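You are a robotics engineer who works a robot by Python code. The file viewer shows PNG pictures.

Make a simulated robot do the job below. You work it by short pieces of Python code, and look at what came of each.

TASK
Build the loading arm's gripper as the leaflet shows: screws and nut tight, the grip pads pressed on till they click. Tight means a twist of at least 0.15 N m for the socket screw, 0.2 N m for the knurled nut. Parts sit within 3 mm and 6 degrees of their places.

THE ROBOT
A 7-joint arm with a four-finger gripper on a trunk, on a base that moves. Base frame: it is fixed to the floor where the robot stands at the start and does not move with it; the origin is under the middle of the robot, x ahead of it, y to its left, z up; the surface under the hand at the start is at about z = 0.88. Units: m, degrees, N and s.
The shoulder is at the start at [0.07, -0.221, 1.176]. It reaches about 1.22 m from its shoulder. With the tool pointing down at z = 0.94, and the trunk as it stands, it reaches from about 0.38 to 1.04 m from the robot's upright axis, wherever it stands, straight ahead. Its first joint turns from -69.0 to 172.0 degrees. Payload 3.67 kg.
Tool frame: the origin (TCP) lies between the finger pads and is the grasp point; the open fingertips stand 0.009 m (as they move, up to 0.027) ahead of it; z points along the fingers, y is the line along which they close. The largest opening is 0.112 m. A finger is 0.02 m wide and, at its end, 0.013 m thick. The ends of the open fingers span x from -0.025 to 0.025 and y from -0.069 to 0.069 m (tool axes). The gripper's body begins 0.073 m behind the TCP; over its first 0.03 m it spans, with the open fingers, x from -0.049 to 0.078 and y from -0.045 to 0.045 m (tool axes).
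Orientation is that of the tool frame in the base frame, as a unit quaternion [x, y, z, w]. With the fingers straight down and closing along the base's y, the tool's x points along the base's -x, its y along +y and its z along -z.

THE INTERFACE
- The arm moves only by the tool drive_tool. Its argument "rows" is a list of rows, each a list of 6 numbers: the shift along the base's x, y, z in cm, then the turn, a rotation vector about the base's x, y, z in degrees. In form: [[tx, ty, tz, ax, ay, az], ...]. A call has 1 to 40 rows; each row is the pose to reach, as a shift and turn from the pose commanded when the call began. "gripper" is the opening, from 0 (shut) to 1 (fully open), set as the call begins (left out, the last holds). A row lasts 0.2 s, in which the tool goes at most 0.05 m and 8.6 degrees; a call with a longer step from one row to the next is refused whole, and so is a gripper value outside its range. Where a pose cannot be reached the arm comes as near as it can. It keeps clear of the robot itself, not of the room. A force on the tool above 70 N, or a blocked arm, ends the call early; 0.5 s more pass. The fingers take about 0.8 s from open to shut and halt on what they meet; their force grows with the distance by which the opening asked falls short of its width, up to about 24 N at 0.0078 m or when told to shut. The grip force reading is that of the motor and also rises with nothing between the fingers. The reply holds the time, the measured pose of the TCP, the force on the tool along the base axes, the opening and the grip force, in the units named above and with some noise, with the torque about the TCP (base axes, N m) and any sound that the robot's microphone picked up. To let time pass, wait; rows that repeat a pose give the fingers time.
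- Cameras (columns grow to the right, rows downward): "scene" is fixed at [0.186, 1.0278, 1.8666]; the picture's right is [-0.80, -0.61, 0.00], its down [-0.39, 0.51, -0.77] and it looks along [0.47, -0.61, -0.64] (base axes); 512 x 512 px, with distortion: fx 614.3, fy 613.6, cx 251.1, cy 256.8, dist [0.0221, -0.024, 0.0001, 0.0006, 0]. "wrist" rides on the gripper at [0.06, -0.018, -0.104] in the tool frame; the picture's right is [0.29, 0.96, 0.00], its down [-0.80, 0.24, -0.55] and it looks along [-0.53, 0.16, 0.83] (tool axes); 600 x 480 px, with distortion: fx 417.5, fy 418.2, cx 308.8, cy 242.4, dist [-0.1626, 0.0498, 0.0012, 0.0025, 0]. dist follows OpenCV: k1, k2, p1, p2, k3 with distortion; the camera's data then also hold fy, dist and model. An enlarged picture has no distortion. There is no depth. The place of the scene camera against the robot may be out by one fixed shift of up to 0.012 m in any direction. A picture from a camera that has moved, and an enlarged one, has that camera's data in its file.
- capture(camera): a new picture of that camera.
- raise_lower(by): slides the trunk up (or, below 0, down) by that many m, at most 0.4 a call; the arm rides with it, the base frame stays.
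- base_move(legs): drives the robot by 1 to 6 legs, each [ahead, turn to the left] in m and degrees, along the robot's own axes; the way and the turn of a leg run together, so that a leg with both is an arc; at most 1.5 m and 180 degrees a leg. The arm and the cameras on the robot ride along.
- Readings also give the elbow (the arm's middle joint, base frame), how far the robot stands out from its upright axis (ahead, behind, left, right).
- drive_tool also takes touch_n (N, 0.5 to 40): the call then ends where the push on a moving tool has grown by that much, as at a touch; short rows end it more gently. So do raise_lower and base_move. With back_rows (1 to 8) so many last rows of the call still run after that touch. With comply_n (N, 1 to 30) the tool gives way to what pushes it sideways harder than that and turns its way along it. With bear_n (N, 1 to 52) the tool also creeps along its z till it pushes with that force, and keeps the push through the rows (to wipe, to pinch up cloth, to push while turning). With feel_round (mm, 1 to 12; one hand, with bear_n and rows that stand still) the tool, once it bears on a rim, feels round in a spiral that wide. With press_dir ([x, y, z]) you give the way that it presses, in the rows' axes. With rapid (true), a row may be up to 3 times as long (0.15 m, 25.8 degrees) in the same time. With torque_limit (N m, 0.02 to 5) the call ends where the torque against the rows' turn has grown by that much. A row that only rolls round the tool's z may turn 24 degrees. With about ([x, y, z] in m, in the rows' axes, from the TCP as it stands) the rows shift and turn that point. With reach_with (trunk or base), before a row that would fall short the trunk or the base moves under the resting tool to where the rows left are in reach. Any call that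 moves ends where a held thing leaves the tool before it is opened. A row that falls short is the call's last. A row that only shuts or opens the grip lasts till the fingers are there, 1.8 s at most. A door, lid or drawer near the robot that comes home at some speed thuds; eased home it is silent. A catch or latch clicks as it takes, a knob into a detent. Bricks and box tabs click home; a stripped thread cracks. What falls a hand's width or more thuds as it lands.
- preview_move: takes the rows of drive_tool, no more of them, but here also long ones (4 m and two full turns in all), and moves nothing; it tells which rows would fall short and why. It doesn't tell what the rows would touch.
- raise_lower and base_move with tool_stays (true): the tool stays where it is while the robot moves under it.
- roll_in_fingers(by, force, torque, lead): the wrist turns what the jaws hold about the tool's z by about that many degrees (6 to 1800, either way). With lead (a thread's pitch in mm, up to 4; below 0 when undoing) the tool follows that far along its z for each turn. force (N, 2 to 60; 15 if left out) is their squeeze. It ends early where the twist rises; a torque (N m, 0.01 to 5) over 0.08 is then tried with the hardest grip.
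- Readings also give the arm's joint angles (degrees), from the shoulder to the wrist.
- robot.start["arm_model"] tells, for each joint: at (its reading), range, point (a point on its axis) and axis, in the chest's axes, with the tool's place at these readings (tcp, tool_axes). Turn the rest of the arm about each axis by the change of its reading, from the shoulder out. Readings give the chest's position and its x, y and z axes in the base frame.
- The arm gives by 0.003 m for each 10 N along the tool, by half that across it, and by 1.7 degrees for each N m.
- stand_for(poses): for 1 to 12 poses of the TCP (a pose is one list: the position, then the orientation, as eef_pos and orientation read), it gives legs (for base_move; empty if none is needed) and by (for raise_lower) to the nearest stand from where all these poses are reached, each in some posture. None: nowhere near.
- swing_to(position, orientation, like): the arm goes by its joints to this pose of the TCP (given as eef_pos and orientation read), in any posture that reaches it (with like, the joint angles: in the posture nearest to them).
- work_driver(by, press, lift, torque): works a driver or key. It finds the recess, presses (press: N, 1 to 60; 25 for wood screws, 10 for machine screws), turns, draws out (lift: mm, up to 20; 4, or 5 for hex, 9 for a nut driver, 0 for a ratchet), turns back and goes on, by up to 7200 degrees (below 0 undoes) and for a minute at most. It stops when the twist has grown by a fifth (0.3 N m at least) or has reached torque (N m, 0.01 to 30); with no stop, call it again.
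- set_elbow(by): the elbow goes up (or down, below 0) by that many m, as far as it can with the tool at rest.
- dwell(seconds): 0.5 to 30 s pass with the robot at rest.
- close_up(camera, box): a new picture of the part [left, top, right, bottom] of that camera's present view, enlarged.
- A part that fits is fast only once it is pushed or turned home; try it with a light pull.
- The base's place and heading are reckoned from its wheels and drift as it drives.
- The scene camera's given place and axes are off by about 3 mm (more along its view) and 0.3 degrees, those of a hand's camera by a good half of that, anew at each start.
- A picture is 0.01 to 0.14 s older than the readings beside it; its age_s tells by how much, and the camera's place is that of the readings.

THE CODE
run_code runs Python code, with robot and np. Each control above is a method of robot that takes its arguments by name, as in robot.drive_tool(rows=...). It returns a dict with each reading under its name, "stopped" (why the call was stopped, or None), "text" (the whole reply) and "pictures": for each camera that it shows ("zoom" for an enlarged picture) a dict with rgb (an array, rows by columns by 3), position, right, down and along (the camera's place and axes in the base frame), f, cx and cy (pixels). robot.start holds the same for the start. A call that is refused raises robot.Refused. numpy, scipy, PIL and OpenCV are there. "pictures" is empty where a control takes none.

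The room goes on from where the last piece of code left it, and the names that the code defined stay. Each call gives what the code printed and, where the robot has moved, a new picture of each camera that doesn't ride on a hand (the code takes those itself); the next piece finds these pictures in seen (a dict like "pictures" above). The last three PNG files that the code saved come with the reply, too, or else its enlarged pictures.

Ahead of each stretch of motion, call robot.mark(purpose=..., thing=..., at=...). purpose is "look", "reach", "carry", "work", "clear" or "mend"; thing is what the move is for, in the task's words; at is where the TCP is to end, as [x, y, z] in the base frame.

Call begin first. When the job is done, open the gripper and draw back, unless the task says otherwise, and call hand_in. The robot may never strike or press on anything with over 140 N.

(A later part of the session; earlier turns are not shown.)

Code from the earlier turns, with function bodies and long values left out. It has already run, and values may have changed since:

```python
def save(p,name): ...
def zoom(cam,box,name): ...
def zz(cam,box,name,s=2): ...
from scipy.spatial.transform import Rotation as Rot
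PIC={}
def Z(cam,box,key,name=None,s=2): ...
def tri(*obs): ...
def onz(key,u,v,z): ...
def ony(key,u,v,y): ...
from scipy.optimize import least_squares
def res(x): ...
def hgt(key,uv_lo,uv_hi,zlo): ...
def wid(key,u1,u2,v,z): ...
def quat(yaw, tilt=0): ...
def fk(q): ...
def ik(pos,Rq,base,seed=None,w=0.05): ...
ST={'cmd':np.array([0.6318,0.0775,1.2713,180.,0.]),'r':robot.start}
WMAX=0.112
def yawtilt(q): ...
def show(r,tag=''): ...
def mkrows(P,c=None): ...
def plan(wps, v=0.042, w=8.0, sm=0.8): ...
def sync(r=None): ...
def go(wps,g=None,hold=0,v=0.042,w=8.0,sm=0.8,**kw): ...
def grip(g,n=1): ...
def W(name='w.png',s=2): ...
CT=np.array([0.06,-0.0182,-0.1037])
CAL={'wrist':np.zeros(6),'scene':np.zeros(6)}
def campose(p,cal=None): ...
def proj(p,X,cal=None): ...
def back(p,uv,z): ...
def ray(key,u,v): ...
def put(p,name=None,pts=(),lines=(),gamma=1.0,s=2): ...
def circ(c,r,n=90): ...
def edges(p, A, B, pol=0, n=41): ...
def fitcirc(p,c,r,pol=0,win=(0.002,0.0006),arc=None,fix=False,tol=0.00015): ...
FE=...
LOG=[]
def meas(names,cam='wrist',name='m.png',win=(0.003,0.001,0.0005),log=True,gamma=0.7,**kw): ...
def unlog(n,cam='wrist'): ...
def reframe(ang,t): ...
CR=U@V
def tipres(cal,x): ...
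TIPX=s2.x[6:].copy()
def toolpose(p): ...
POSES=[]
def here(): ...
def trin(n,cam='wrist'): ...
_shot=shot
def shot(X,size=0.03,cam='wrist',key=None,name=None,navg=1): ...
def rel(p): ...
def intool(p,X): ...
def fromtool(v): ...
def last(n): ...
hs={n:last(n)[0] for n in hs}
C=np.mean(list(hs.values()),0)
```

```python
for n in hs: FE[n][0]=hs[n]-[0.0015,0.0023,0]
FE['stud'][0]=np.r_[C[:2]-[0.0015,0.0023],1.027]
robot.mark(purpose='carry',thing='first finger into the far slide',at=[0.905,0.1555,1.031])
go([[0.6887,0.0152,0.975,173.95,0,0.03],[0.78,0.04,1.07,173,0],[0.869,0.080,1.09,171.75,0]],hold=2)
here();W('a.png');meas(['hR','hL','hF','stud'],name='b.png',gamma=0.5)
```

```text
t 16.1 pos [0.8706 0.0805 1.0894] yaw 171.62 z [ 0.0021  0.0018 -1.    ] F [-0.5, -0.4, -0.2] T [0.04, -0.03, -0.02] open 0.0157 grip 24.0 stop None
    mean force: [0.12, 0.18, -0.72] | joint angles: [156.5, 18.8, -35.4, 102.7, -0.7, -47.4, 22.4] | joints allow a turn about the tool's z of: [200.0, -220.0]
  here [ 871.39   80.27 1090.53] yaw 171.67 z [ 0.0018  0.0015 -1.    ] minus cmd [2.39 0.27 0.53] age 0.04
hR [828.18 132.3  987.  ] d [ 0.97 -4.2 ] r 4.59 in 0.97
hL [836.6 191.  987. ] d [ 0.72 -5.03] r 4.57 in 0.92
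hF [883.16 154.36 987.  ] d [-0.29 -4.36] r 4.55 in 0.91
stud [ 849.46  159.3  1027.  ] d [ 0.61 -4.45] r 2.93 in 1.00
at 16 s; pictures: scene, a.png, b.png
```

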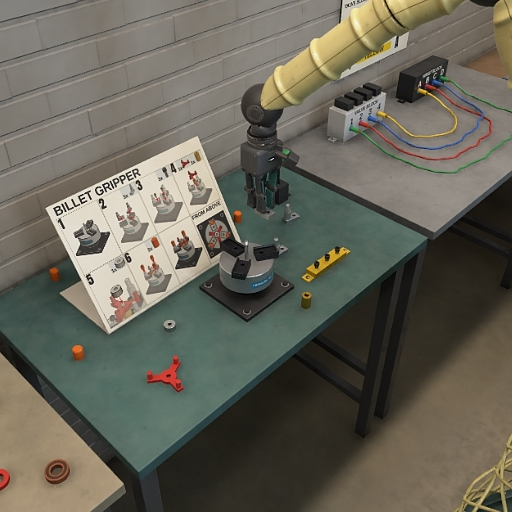

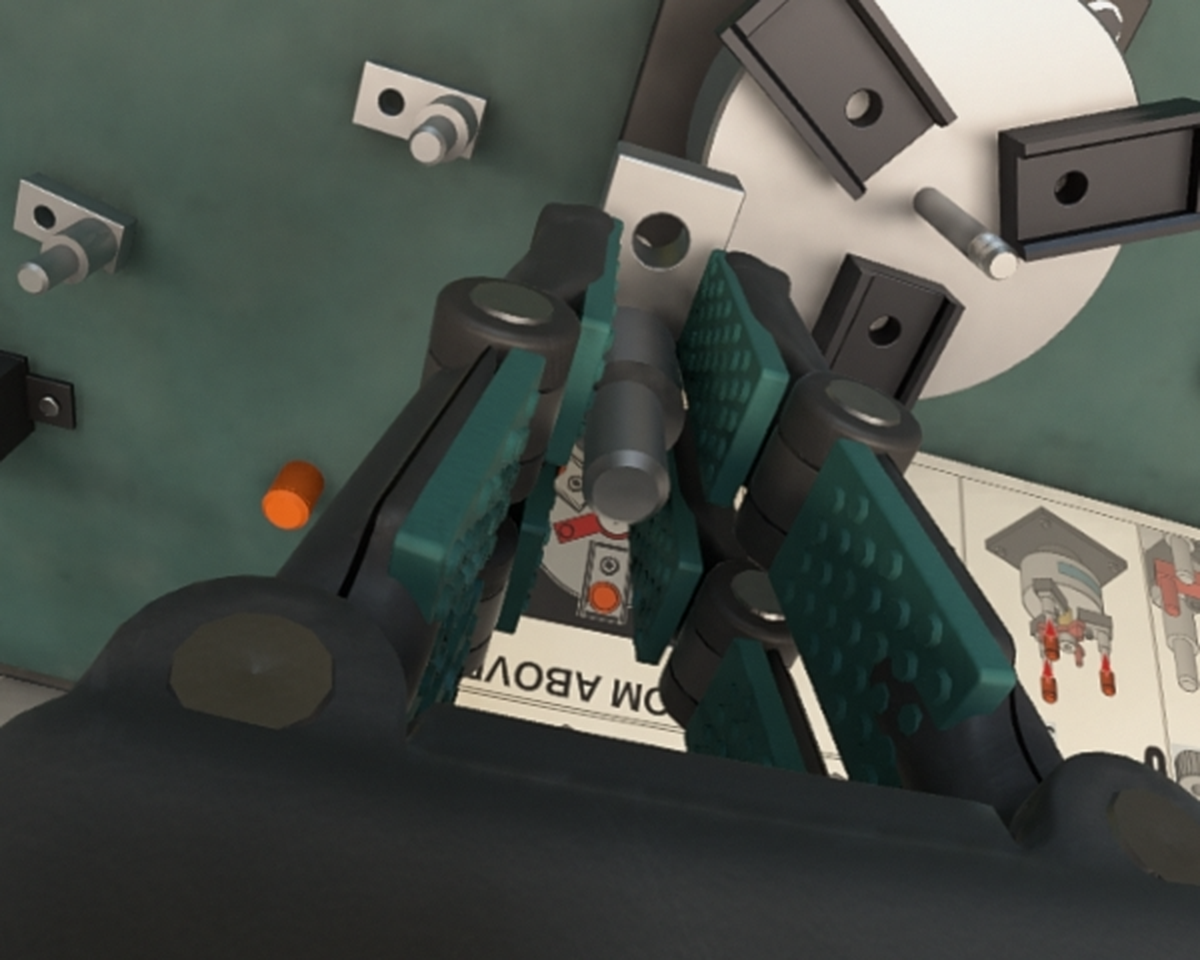

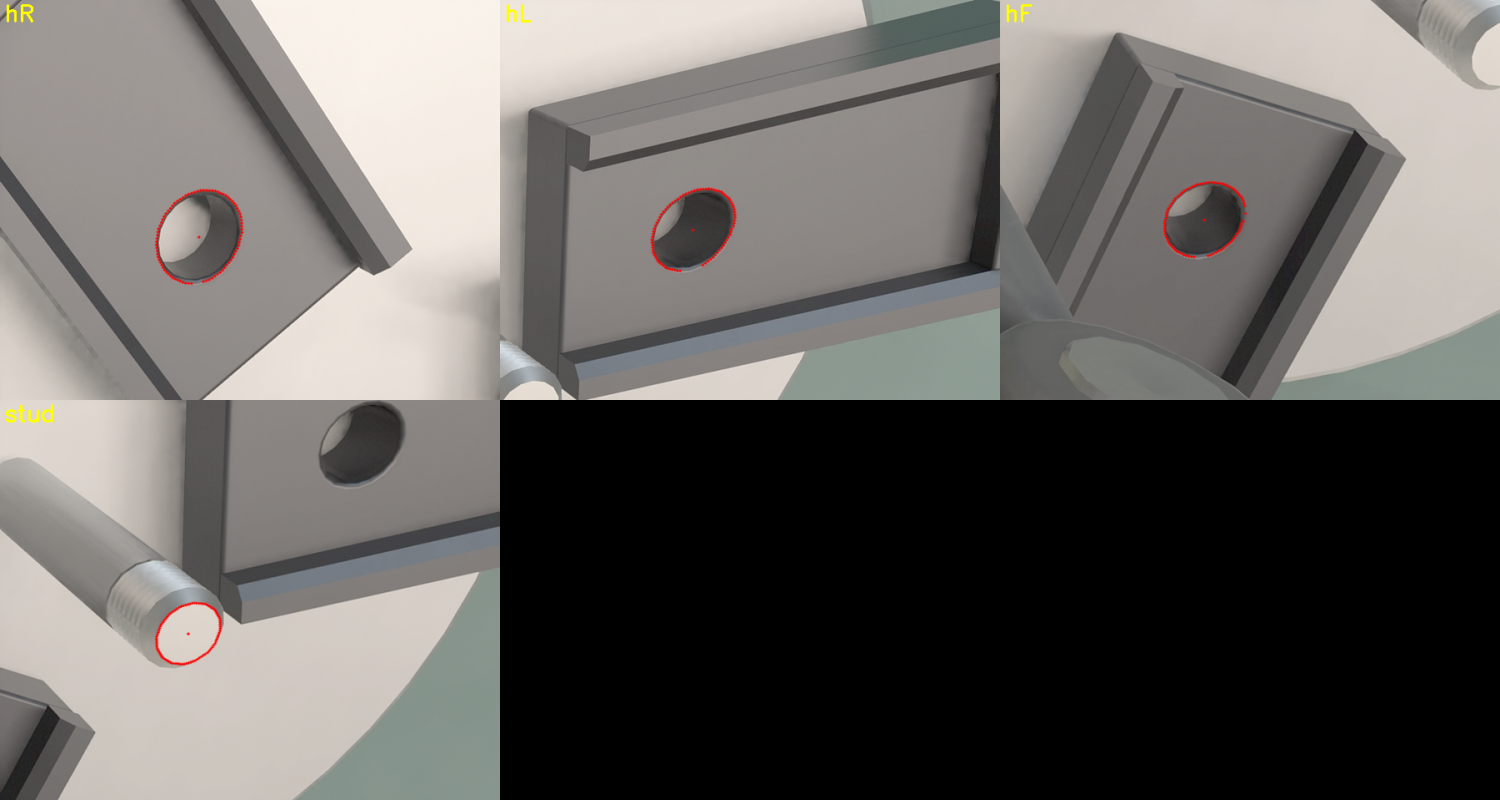

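```python
FE['p3']=[onz('s_key',116,875,0.905),0.009,0]
meas(['fBtop','fBhole','fCtop','fChole','p3'],name='b.png',win=(0.004,0.002,0.0005))
SKIP=set()
def BA(verbose=True,setfe=True):
    L=[l for l in LOG if not l['n'].startswith('h_') and (l['n'],l['p']['t']) not in SKIP]
    names=sorted({l['n'] for l in L});views=sorted({l['p']['t'] for l in L if l['p']['cam']=='wrist'})
    nv=len(views);x0=np.r_[CAL['wrist'],CAL['scene'],TIPX,np.zeros(3),np.zeros(6*nv),np.concatenate([FE[n][0] for n in names])];sc0=CAL['scene'].copy()
    def f(x):
        cw,cs,tp,dct=x[:6],x[6:12],x[12:17],x[17:20];V=x[20:20+6*nv].reshape(-1,6);X=dict(zip(names,x[20+6*nv:].reshape(-1,3)));o=[]
        for l in L:
            p=l['p'];P=X[l['n']]
            if p['cam']=='wrist':
                v=V[views.index(p['t'])];t=p.get('tcmd',p['position'])[:3];P=P-v[:3];P=P-np.cross(v[3:],P-t)
            d=np.linalg.norm(P-p['position']);e=(proj(p,P,cw if p['cam']=='wrist' else cs)[0]-l['uv'])/p['f']*d
            o+=list(e/(0.00012 if p['cam']=='wrist' else 0.0002)/(2.5 if l['n'][:3] in('scr','sle','nut','p3') else 1))
        for v,tv in zip(V,views):
            p=[l['p'] for l in L if l['p']['t']==tv and l['p']['cam']=='wrist'][0]
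            if 'tcmd' in p: o+=list((p['tcmd'][:3]+v[:3]-p['tmeas'])/0.0006)+list((v[:3]-dct)/0.0006)
            else: o+=list(v[:3]/0.001)
            o+=list(v[3:]/0.0015)
        for n in names: o.append((X[n][2]-FE[n][0][2])/0.01)
        for g in (('hR','hL','hF'),('fAtop','fBtop','fCtop'),('fAhole','fBhole','fChole'),('scr1','scr2','scr3')): o+=[(X[g[0]][2]-X[k][2])/0.0002 for k in g[1:]]
        return np.r_[o,tipres(cw,tp),cw[:3]/0.002,cw[3:]/0.003,(cs-sc0)/0.02,dct/0.002]
    s=least_squares(f,x0,x_scale=1e-3,loss='soft_l1');x=s.x
    CAL['wrist']=x[:6].copy();CAL['scene']=x[6:12].copy();ST['bias']=x[17:20].copy()
    X=dict(zip(names,x[20+6*nv:].reshape(-1,3)))
    print('cal',CR@x[:3]*1e3,np.degrees(CR@x[3:6]),'true-cmd',x[17:20]*1e3)
    for v,tv in zip(x[20:20+6*nv].reshape(-1,6),views): print(tv,np.round(v[:3]*1e3,2),np.round(np.degrees(v[3:]),2))
    E=s.fun[:2*len(L)].reshape(-1,2)
    for n in names:
        if setfe: FE[n][0]=X[n].copy()
        if verbose: print(n,np.round(X[n]*1e3,2),[round(float(np.linalg.norm(e)),1) for e,l in zip(E,L) if l['n']==n])
    C=(X['hR']+X['hL']+X['hF'])/3;print('C',C*1e3,[(round(np.degrees(np.arctan2(*(X[n]-C)[1::-1])),2),round(np.linalg.norm(X[n]-C)*1e3,2)) for n in('hF','hL','hR')])
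    return X
X=BA()
```

```text
fBtop [864.17  19.61 936.  ] d [-2.3  -2.08] r 4.48 in 1.00
fBhole [859.79  -1.78 892.  ] d [-2.62 -1.48] r 4.89 in 1.00
fCtop [ 922.14 -119.63  936.  ] d [-2.54 -1.98] r 4.48 in 0.99
fChole [ 914.31 -140.15  892.  ] d [-2.85 -1.65] r 4.75 in 0.89
p3 [1031.21  -44.18  905.  ] d [-4.9   0.17] r 10.19 in 0.27
cal [ 0.1172 -0.9224 -1.1991] [ 0.028   0.0631 -0.006 ] true-cmd [1.5679 0.239  0.1542]
10.4 [ 0.41  0.44 -0.06] [ 0.05  0.02 -0.02]
12.7 [-0.34 -0.05 -1.43] [-0.02  0.02  0.02]
13.2 [1.54 0.27 0.17] [-0. -0. -0.]
16.1 [1.71 0.23 0.16] [-0.02 -0.01  0.01]
fAhole [667.19  18.24 891.38] [0.3, 0.1, 0.3]
fAtop [689.08  15.8  935.54] [0.3, 0.7, 0.3]
fBhole [861.51  -1.79 891.39] [0.5, 0.6, 0.2]
fBtop [865.91  19.7  935.53] [0.4, 0.4, 0.2]
fChole [ 916.21 -140.51  891.38] [0.2, 0.1]
fCtop [ 924.04 -119.91  935.55] [0.4, 0.1]
hF [886.35 156.34 983.02] [0.5, 0.3]
hL [838.78 193.71 983.01] [0.3, 0.2]
hR [830.2  133.8  983.01] [0.2, 0.1]
nut [910.64 365.37 894.  ] [0.0]
p3 [1032.93  -44.01  905.  ] [0.0]
scr1 [738.76 -64.53 911.26] [0.2, 0.1, 0.1]
scr2 [744.54 -25.05 911.26] [0.0, 0.1]
scr3 [750.16  14.47 911.26] [0.2, 0.2, 0.3, 0.2]
sleeve [708.04 128.   913.55] [0.6, 0.3]
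stud [ 851.14  159.67 1027.  ] [0.0]
C [851.7742 161.2833 983.0127] [(np.float64(-8.14), np.float64(34.93)), (np.float64(111.84), np.float64(34.94)), (np.float64(-128.14), np.float64(34.94))]
at 16 s; pictures: b.png
```

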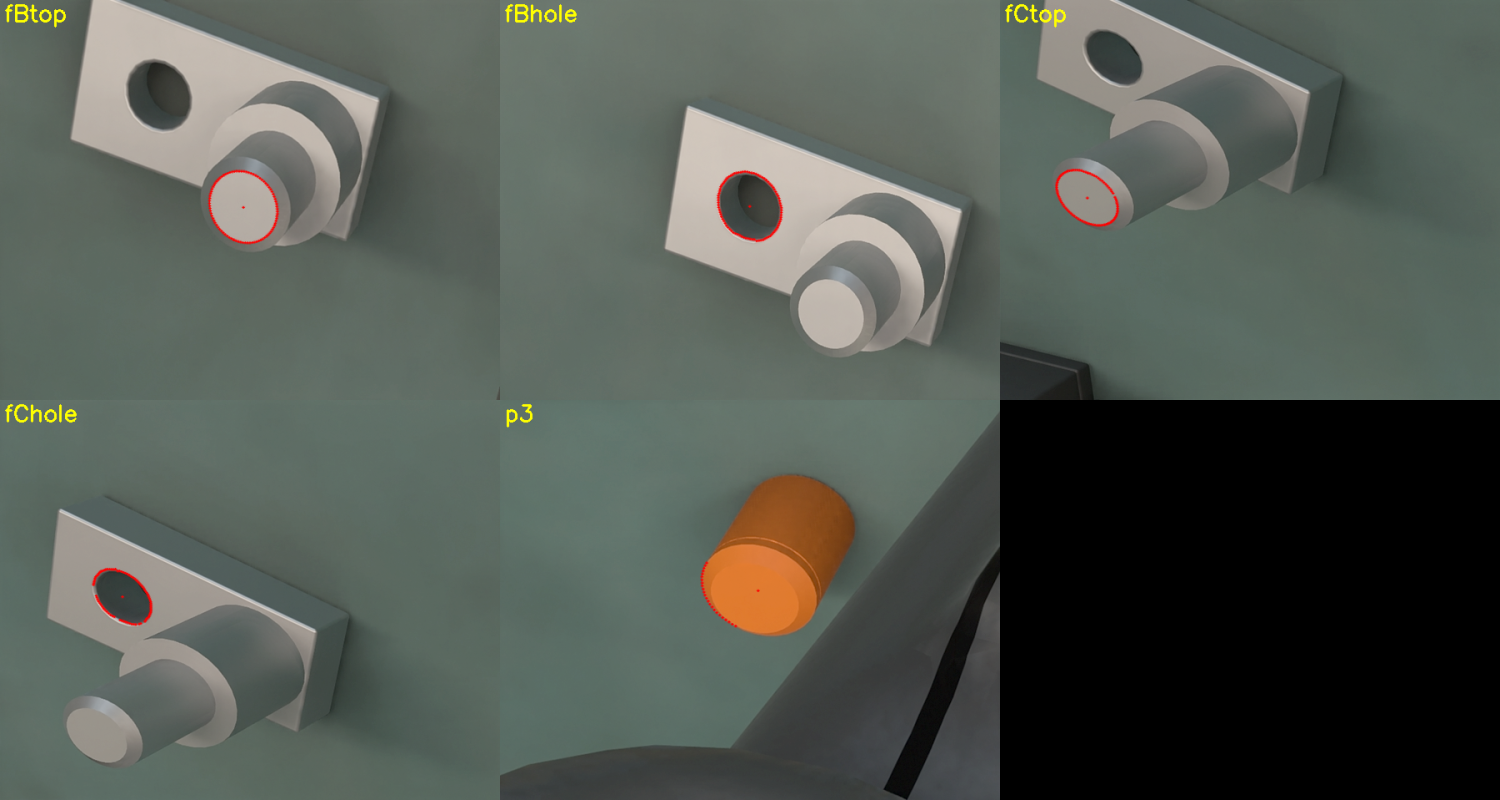

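```python
def rebias(b):
    b=np.array(b)
    for l in LOG:
        p=l['p']
        if 'tcmd' in p: p['tcmd']=p['tcmd']+np.r_[b,0,0];p['position']=p['position']+b
    ST['cmd'][:3]+=b
rebias(ST['bias']);unlog('p3')
C=(X['hR']+X['hL']+X['hF'])/3;A0=-8.14
def pol(r,a,z): return np.array([C[0]+r*np.cos(np.radians(a)),C[1]+r*np.sin(np.radians(a)),z])
l=last('stud')[1];c,d=ray({**l['p'],'s':1},*l['uv']);S=c+d*((C-c)[:2]@d[:2])/(d[:2]@d[:2]);print('stud',S*1e3);FE['stud'][0]=np.r_[C[:2],S[2]];FE['stud'][1]=0.00297
shot(pol(0.03,A0,0.985),0.05,key='slF')
P=pol(0.057,A0,1.04)
go([[P[0]-0.003,P[1]-0.008,1.065,171.5,0],[*P,171.5,0,0.02]],hold=2)
here();W('a.png')
def slide(a):
    e=np.array([np.cos(np.radians(a)),np.sin(np.radians(a)),0]);n=np.array([-e[1],e[0],0]);o=np.r_[C[:2],0];z=np.array([0,0,1])
    L=[np.array([o+e*0.019+n*k+z*zz,o+e*0.07+n*k+z*zz]) for k,zz in((0.011,C[2]),(-0.011,C[2]),(0.015,C[2]+0.005),(-0.015,C[2]+0.005))]
    return L+[circ(pol(0.035,a,C[2]),0.0046),circ(FE['stud'][0],0.00297),circ(np.r_[C[:2],C[2]-0.012],0.004)]
put(PIC['slF'],'b.png',lines=slide(A0),gamma=0.6)
p=shot(pol(0.022,A0,0.99),0.05);put(p,'c.png',lines=slide(A0),gamma=0.6)
```

```text
stud [ 851.7536  161.2932 1024.0468]
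 t 18.4 pos [0.9074 0.1514 1.0402] yaw 171.28 z [ 0.0002  0.002  -1.    ] F [0.7, 0.2, -1.1] T [-0.01, -0.03, 0.0] open 0.0157 grip 24.0 stop None
    mean force: [0.05, 0.19, -0.5] | joint angles: [146.7, 19.6, -29.6, 95.1, 2.2, -46.7, 25.6] | joints allow a turn about the tool's z of: [190.0, -240.0]
  here [ 908.79  152.39 1040.27] yaw 171.21 z [ 0.0011  0.0007 -1.    ] minus cmd [ 0.59 -0.83  0.27] age 0.03
at 18 s; pictures: scene, a.png, b.png, c.png
```

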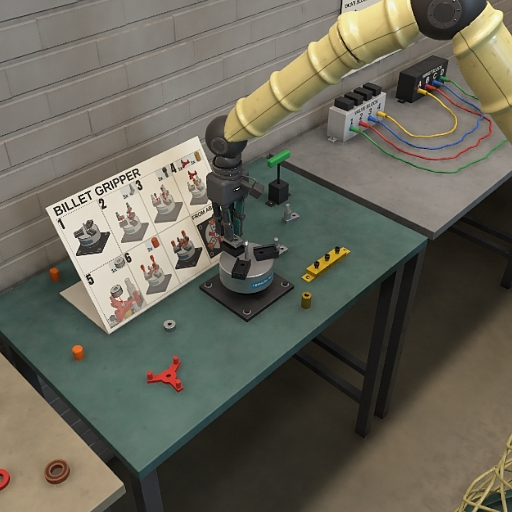

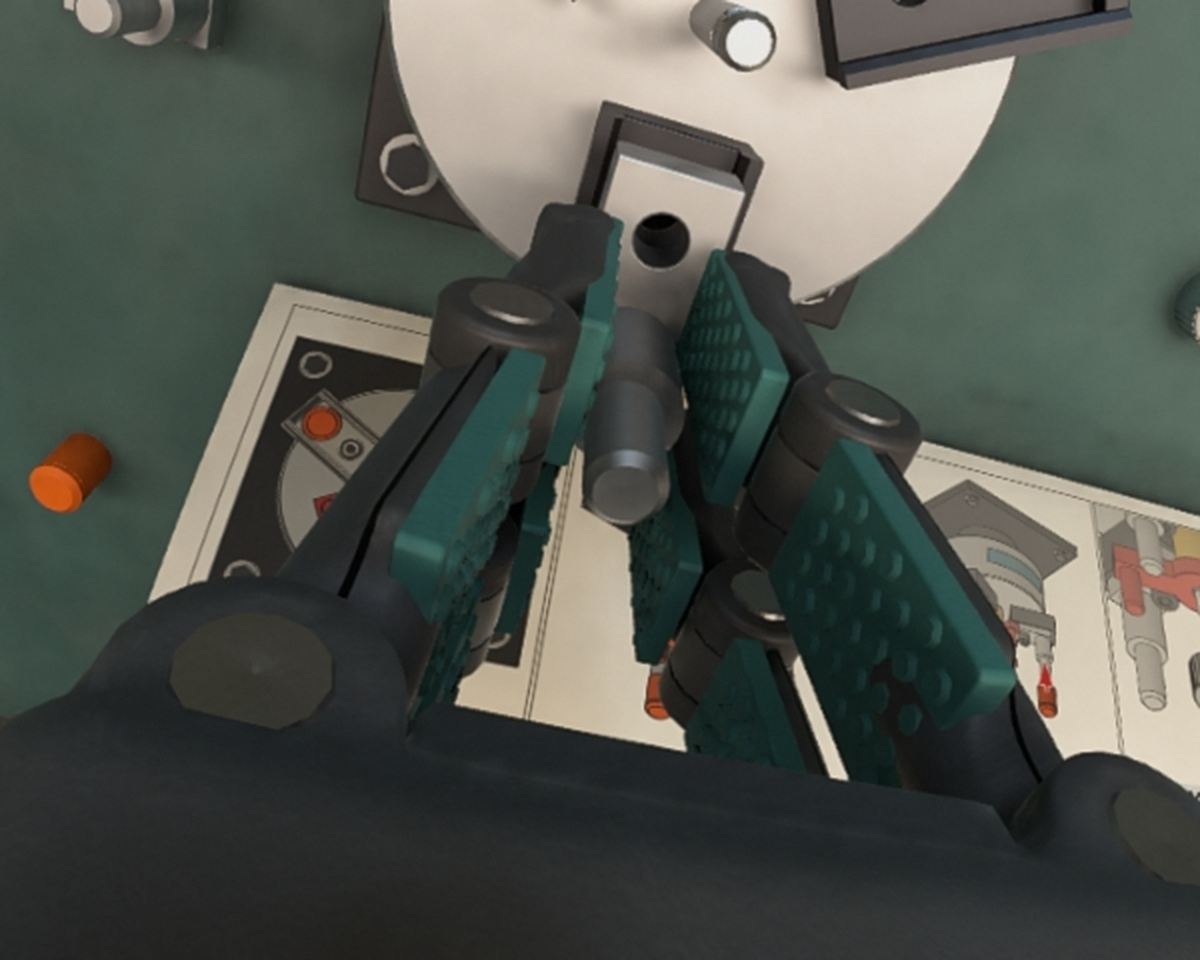

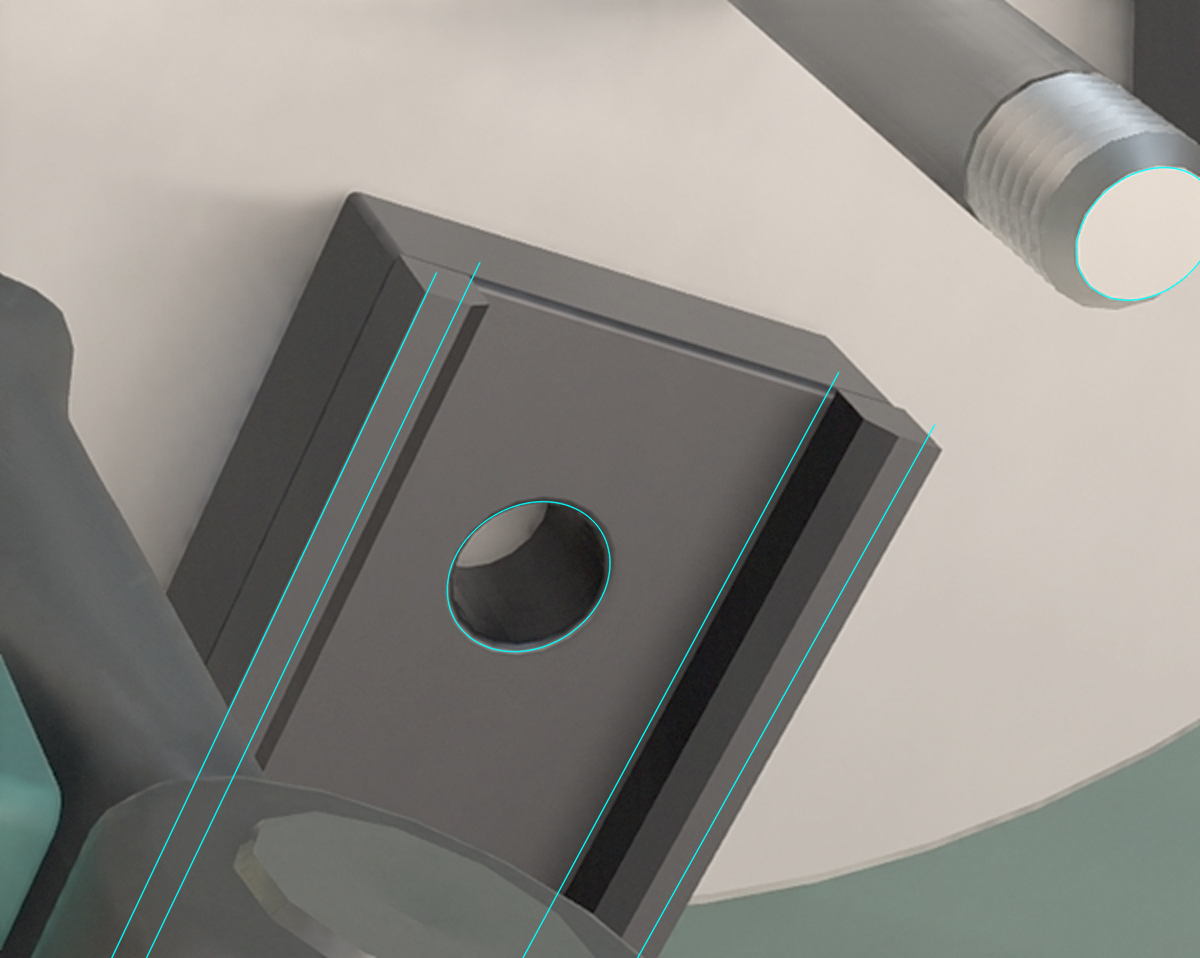

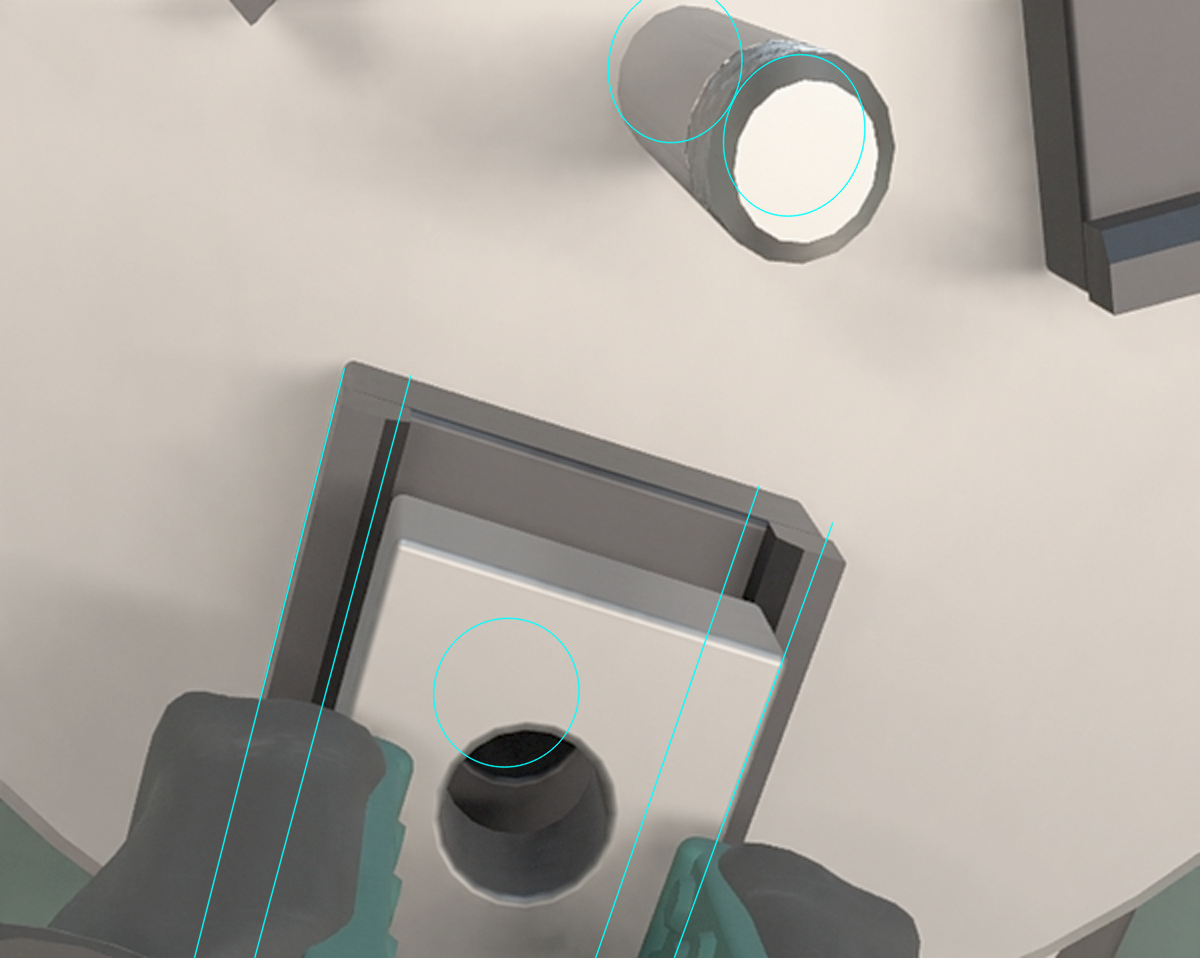

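```python
meas(['stud'],name='a.png',win=(0.0015,0.0004))
FE['hF'][1]=0.0046
print(onz(p,526,784,C[2])*1e3-onz(p,512,767,C[2])*1e3)
FE['h_hole'][0]=fromtool([0.022,0,0.0325]);FE['h_top'][0]=fromtool([0,0,-0.0116])
meas(['h_hole','h_top'],name='b.png',win=(0.0015,0.0008,0.0005))
for n in ('h_hole','h_top'): Xh,l=last(n);print(n,intool(l['p'],Xh)*1e3)
a=onz(p,402,541,1.0075);b=onz(p,778,659,1.0075);print('foot edge',np.degrees(np.arctan2(*(b-a)[1::-1]))-90,(a+b)/2)
a=onz(p,412,413,0.983);b=onz(p,764,524,0.983);print('slide edge',np.degrees(np.arctan2(*(b-a)[1::-1]))-90,(a+b)/2)
```

```text
stud [ 852.66  162.03 1024.05] d [0.88 0.75] r 3.00 in 1.00
[0.9496 1.0759 0.    ]
h_hole [ 886.5   156.52 1007.5 ] d [0.06 0.05] r 4.95 in 0.96
h_top [ 908.43  153.3  1051.6 ] d [0.23 0.08] r 4.51 in 0.86
h_hole [21.9613 -0.0478 32.4936]
h_top [ -0.2138   0.1281 -11.5998]
foot edge -8.512334775666915 [0.8749 0.1581 1.0075]
slide edge -8.16436001448993 [0.8727 0.1592 0.983 ]
at 18 s; pictures: a.png, b.png
```

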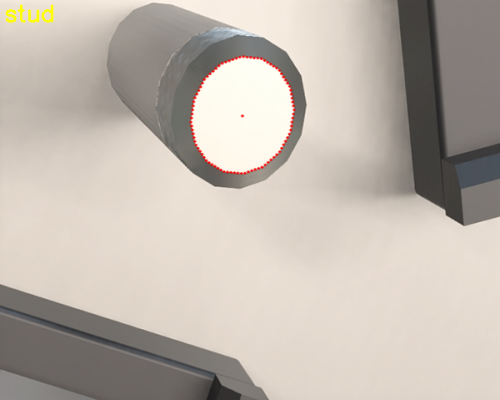

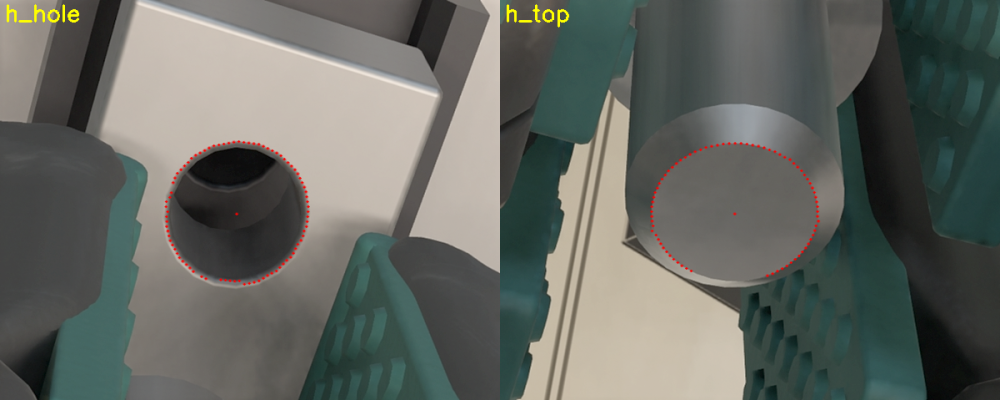

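```python
P=ST['cmd'][:2]+[0.0007,0.0008]
r=go([[*P,1.036,171.85,0,0.004],[*P,1.0262,171.85,0,0.003]],sm=0.3,touch_n=4,hold=2)
here();p=shot(pol(0.026,A0,0.99),0.045);put(p,'c.png',gamma=0.6)
put(shot(pol(0.04,A0,0.995),0.05,cam='scene'),'a.png',gamma=0.6);
```

```text
t 20.0 pos [0.9063 0.1535 1.0304] yaw 171.51 z [ 0.002  -0.0001 -1.    ] F [-0.4, -1.2, -0.6] T [-0.04, -0.01, 0.01] open 0.0157 grip 24.0 stop stopped in row 5: the force on the tool changed by as much as was asked; the commanded pose now lies on the row's line, as far along as the tool got
    joint angles: [146.1, 19.7, -29.2, 95.3, 2.1, -46.1, 25.4] | joints allow a turn about the tool's z of: [190.0, -240.0] | stopped in row 5: the force on the tool changed by as much as was asked; the commanded pose now lies on the row's line, as far along as the tool got
  here [ 907.05  153.86 1031.63] yaw 171.63 z [ 0.0023 -0.0012 -1.    ] minus cmd [0.75 0.36 1.23] age 0.035
at 20 s; pictures: scene, c.png, a.png
```

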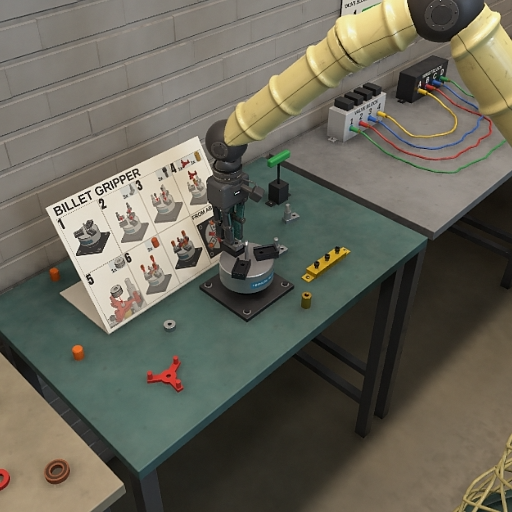

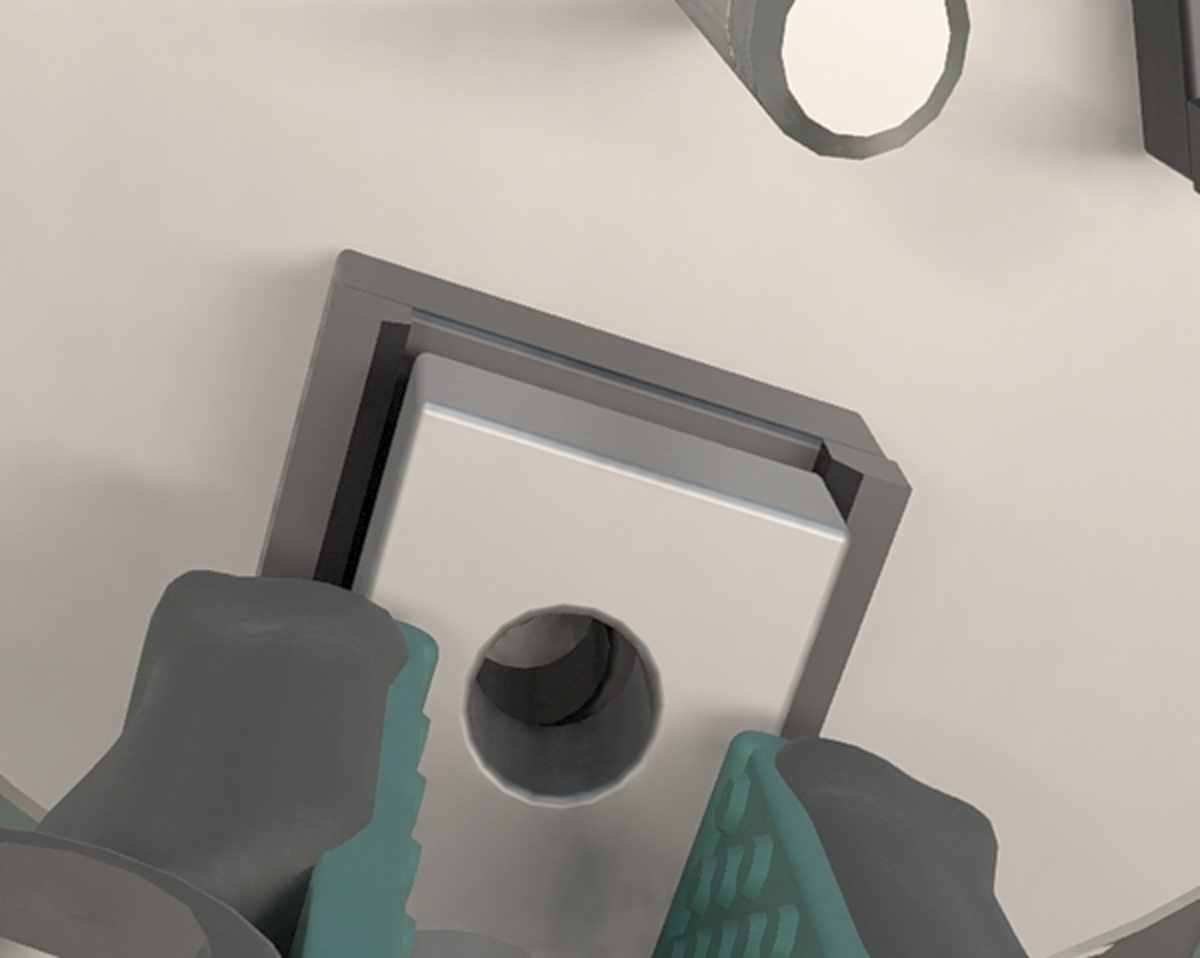

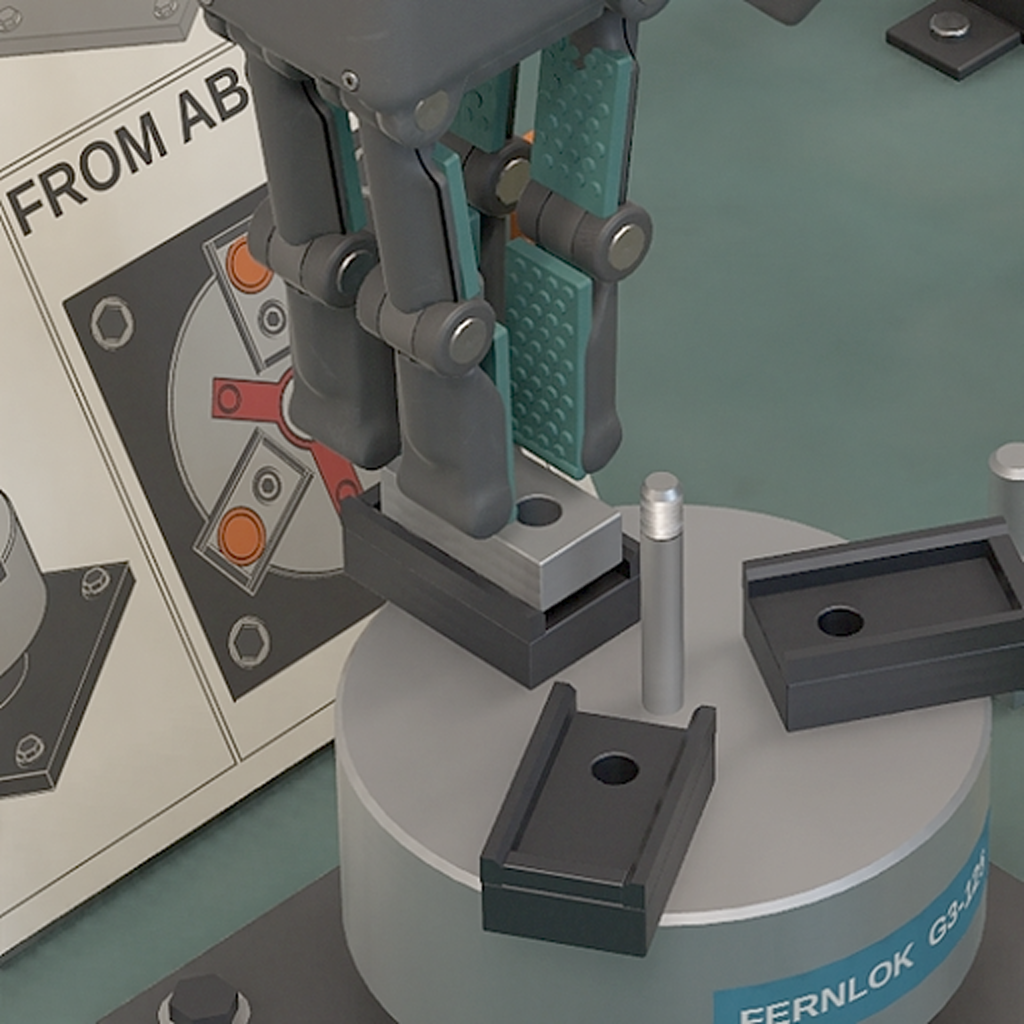

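```python
import re
def go(wps,g=None,hold=0,v=0.042,w=8.0,sm=0.8,**kw):
    P=plan(wps,v,w,sm);P=np.array(list(P)+[P[-1]]*hold)
    if g is not None: kw['gripper']=float(min(1,g/WMAX))
    while len(P):
        Q=P[:40];P=P[40:];c0=ST['cmd'].copy()
        r=robot.drive_tool(rows=mkrows(Q),**kw);ST['cmd']=Q[-1].copy();show(r)
        if r['stopped']:
            L=np.vstack([c0,Q]);D=np.vstack([np.linspace(L[i],L[i+1],50) for i in range(len(Q))])
            ST['cmd']=D[np.linalg.norm(D[:,:3]-r['eef_pos'],axis=1).argmin()].copy();break
    return r
def show(r,tag=''):
    ST['r']=r;y,z=yawtilt(r['orientation'])
    print(tag,'t',r['t'],'pos',np.array(r['eef_pos']),'yaw %.2f'%y,'z',z,'F',r['force'],'T',r['wrist_torque'],'open',r['opening'],'grip',r['grip_force'])
    known=('t:','eef_pos','orientation','force:','wrist_torque','opening','grip_force','elbow','trunk travel','robot x','stands out','chest ')
    print('   ',' | '.join(l for l in r['text'].split('\n') if not l.startswith(known)))
    return r
ST['cmd']=np.array([*P,1.031,171.85,0])
p0=p
def inslide(X,a): 
    e=np.array([np.cos(np.radians(a)),np.sin(np.radians(a))]);d=(X-C)[:2]*1e3;return np.round([d@e,d@[-e[1],e[0]]],2)
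dz=1.031-1.0304
for n,uv,z in [('slide-y',(413,311),0.983),('slide+y',(821,441),0.983),('wall+y',(911,489),0.989),('foot-y',(423,404),0.9985),('foot+y',(849,539),0.9985),('hole',(563,706),0.9985)]:
    print(n,inslide(onz(p0,*uv,z-dz),A0))
for n,uv,z in [('slide-y',(472,279),0.983),('slide+y',(836,389),0.983),('wall+y',(941,450),0.989),('wall-y',(425,291),0.989)]:
    print(n,inslide(onz(PIC['slF'],*uv,z),A0))
```

```text
slide-y [ 20.35 -11.59]
slide+y [20.35 10.88]
wall+y [20.23 14.98]
foot-y [ 21.53 -10.72]
foot+y [21.59 10.8 ]
hole [33.23  0.06]
slide-y [ 20.   -10.95]
slide+y [19.94 11.38]
wall+y [19.99 15.58]
wall-y [ 19.89 -15.5 ]
at 20 s; pictures: none, as the robot has not moved
```

```python
def ed(a,r,t): 
    a=np.radians(a);return np.array([r*np.cos(a)-t*np.sin(a),r*np.sin(a)+t*np.cos(a)])/1e3
P=ST['cmd'][:2]+ed(A0,1.0,-0.8)
r=go([[*P,1.0305,171.85,0,0.002],[*P,1.0268,171.85,0,0.002]],sm=0.3,touch_n=7,hold=3)
here();p=shot(pol(0.026,A0,0.99),0.045);put(p,'c.png',gamma=0.6)
put(shot(pol(0.04,A0,0.995),0.05,cam='scene'),'a.png',gamma=0.6);
```

```text
t 21.5 pos [0.9074 0.1526 1.0265] yaw 171.51 z [ 0.0001  0.002  -1.    ] F [0.6, 0.2, -0.2] T [0.01, 0.05, -0.02] open 0.0157 grip 23.8
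    mean force: [-0.09, 0.43, 0.68] | joint angles: [145.9, 20.0, -29.1, 95.2, 2.2, -45.7, 25.2] | joints allow a turn about the tool's z of: [190.0, -240.0]
  here [ 908.16  152.9  1027.22] yaw 171.71 z [ 0.0016  0.0023 -1.    ] minus cmd [-1.62 -0.18  0.42] age 0.023
at 22 s; pictures: scene, c.png, a.png
```

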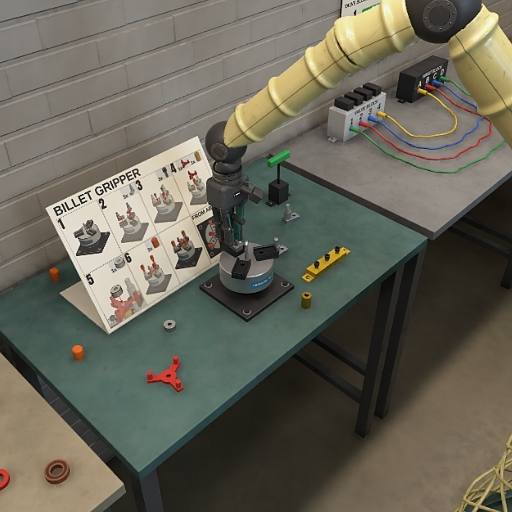

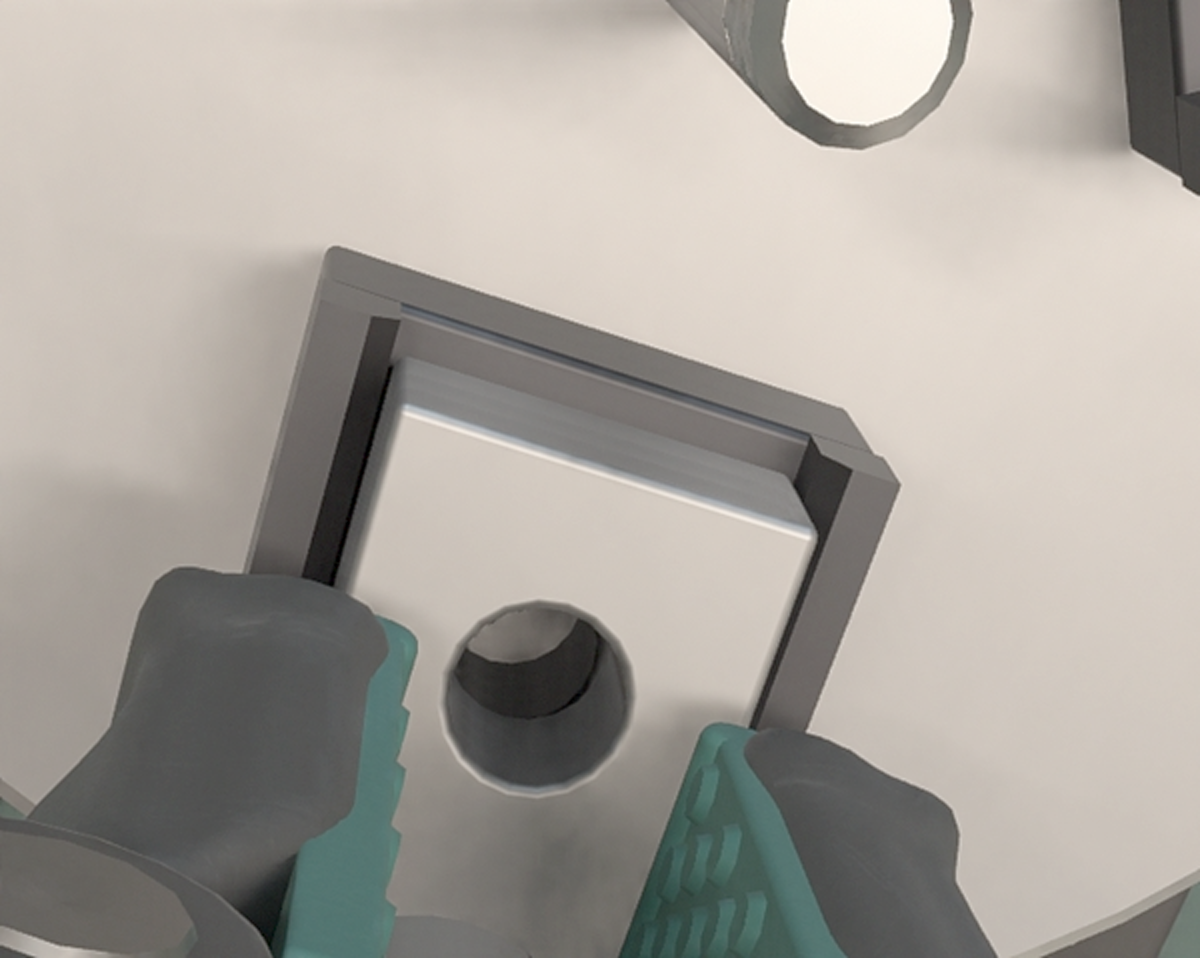

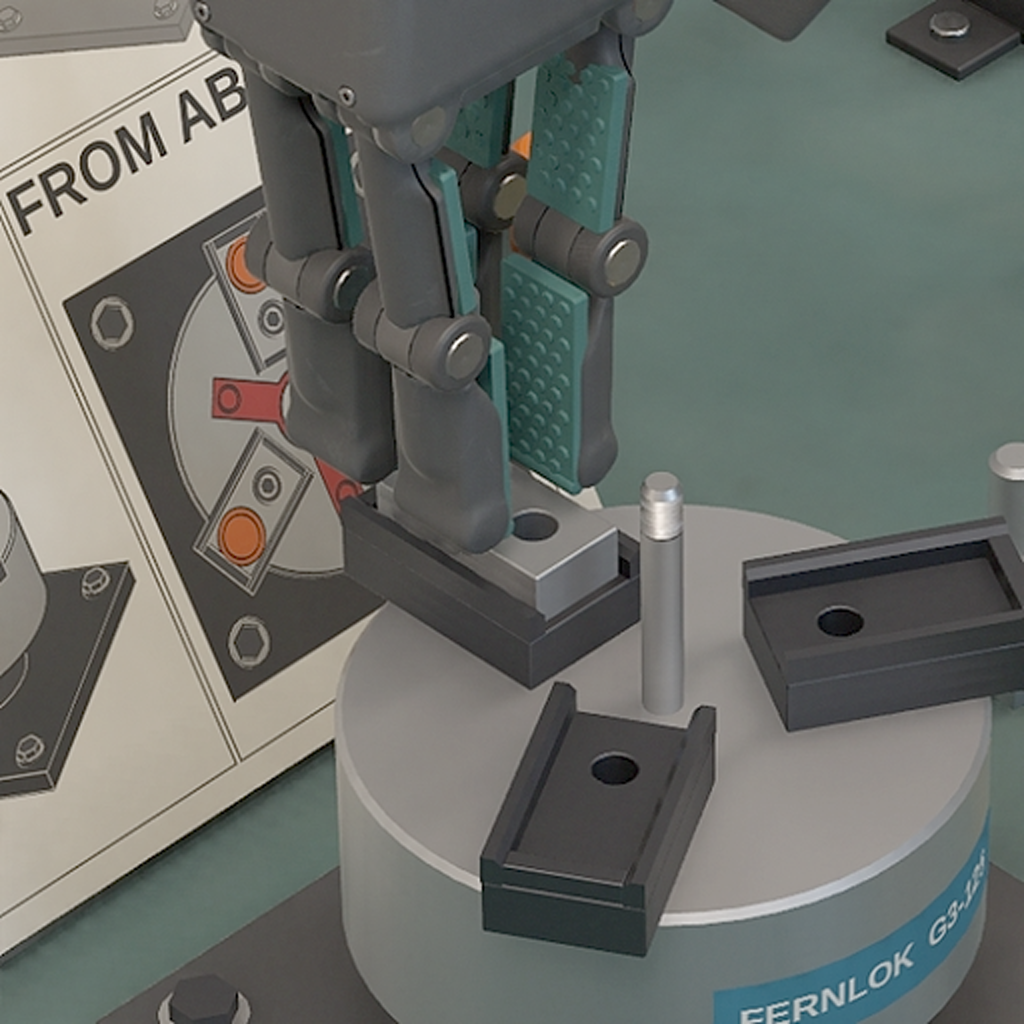

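```python
for n,uv,z in [('slide-y',(402,305),0.983),('slide+y',(810,435),0.983),('wall+y',(901,484),0.989),('foot-y',(401,404),0.995),('foot+y',(817,536),0.995),('hole',(538,699),0.995),('footbot',(600,418),0.983)]:
    print(n,inslide(onz(p,*uv,z-0.0006),A0))
put(p,'a.png',gamma=0.5,lines=[circ(onz(p,538,699,0.9944)-[0,0,0.012],0.0046),circ(onz(p,538,699,0.9944),0.0049),circ(onz(p,538,699,0.9944)-[0,0,0.024],0.0042)]);
```

```text
slide-y [ 22.56 -11.29]
slide+y [22.54 11.34]
wall+y [22.48 15.5 ]
foot-y [ 24.91 -10.69]
foot+y [24.98 10.99]
hole [36.68  0.19]
footbot [24.9   0.35]
at 22 s; pictures: a.png
```

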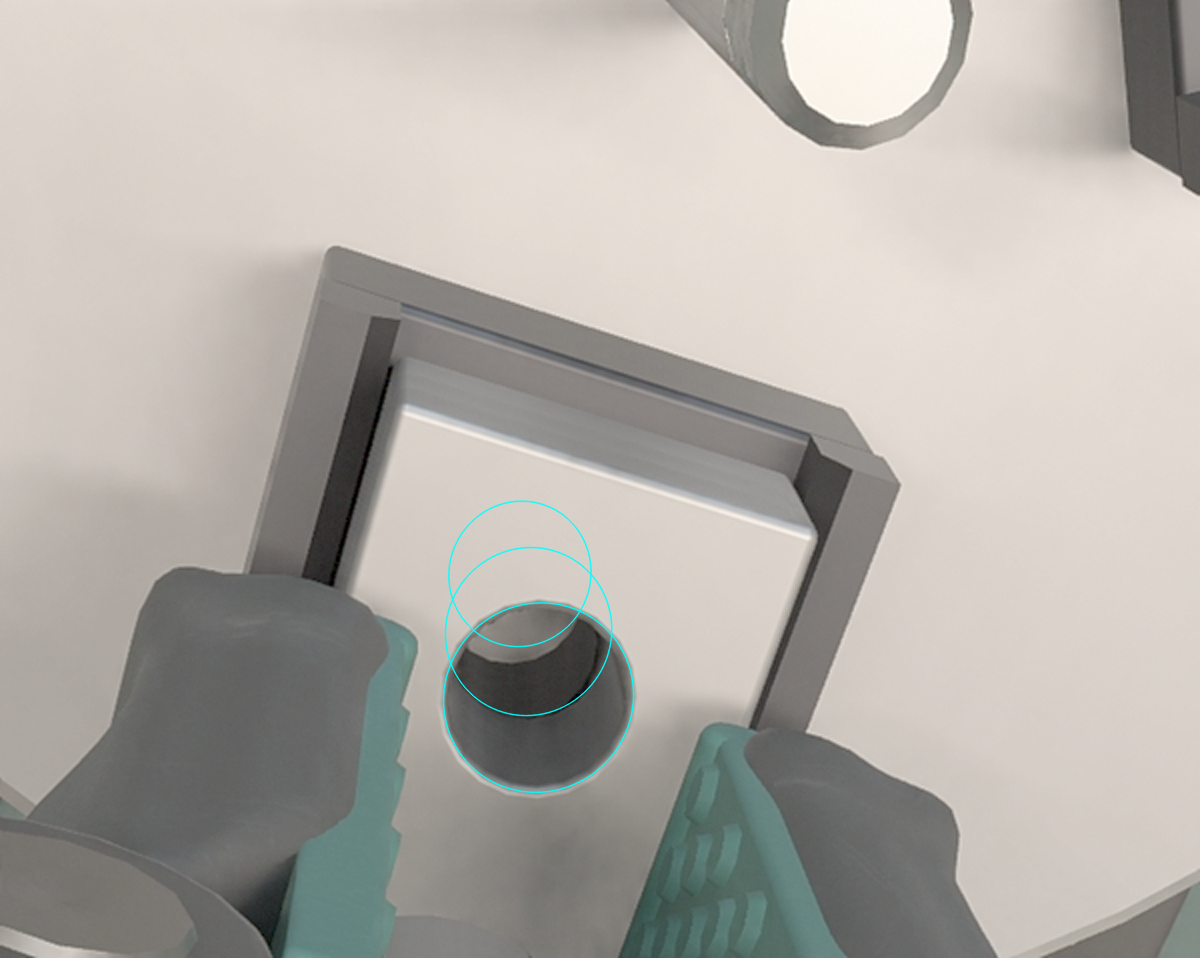

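```python
P=ST['cmd'][:2]+ed(A0,1.1,-0.1)
r=go([[*P,1.0268,171.85,0,0.002]],sm=0.2,hold=2)
here();p=shot(pol(0.026,A0,0.99),0.045)
def lineedge(p,a,r,z,win=1.0,pol_=0,ts=np.linspace(-8,8,17)):
    A=np.array([np.r_[C[:2]+ed(a,r-win,t),z] for t in ts]);B=np.array([np.r_[C[:2]+ed(a,r+win,t),z] for t in ts])
    uv,g=edges(p,A,B,pol_);Q=np.array([inslide(x,a) for x in back(p,uv,z)]);return np.median(Q[:,0]),uv
hc,hr,uv,_=fitcirc(p,fromtool([0.0229,0,0.0324]),0.0049,1,(0.0015,0.0006));r1,uv1=lineedge(p,A0,22.4,0.9824,1.3,-1)
print(inslide(hc,A0),r1)
put(p,'a.png',gamma=0.5,pts=list(uv)+list(uv1),lines=[circ(hc-[0,0,0.012],0.0046),circ(hc-[0,0,0.024],0.0042)]);
```

```text
t 22.4 pos [0.9093 0.1523 1.0251] yaw 171.62 z [ 0.0001  0.002  -1.    ] F [-0.2, 0.6, 1.9] T [-0.01, 0.02, -0.02] open 0.0157 grip 23.7
    mean force: [-0.94, -0.15, 1.56] | joint angles: [145.8, 20.1, -29.1, 95.0, 2.2, -45.9, 25.1] | joints allow a turn about the tool's z of: [190.0, -240.0]
  here [ 910.59  153.06 1025.86] yaw 171.66 z [ 0.0008  0.0014 -1.    ] minus cmd [-0.26  0.23 -0.94] age 0.026
[37.7   0.02] 22.38
at 22 s; pictures: scene, a.png
```

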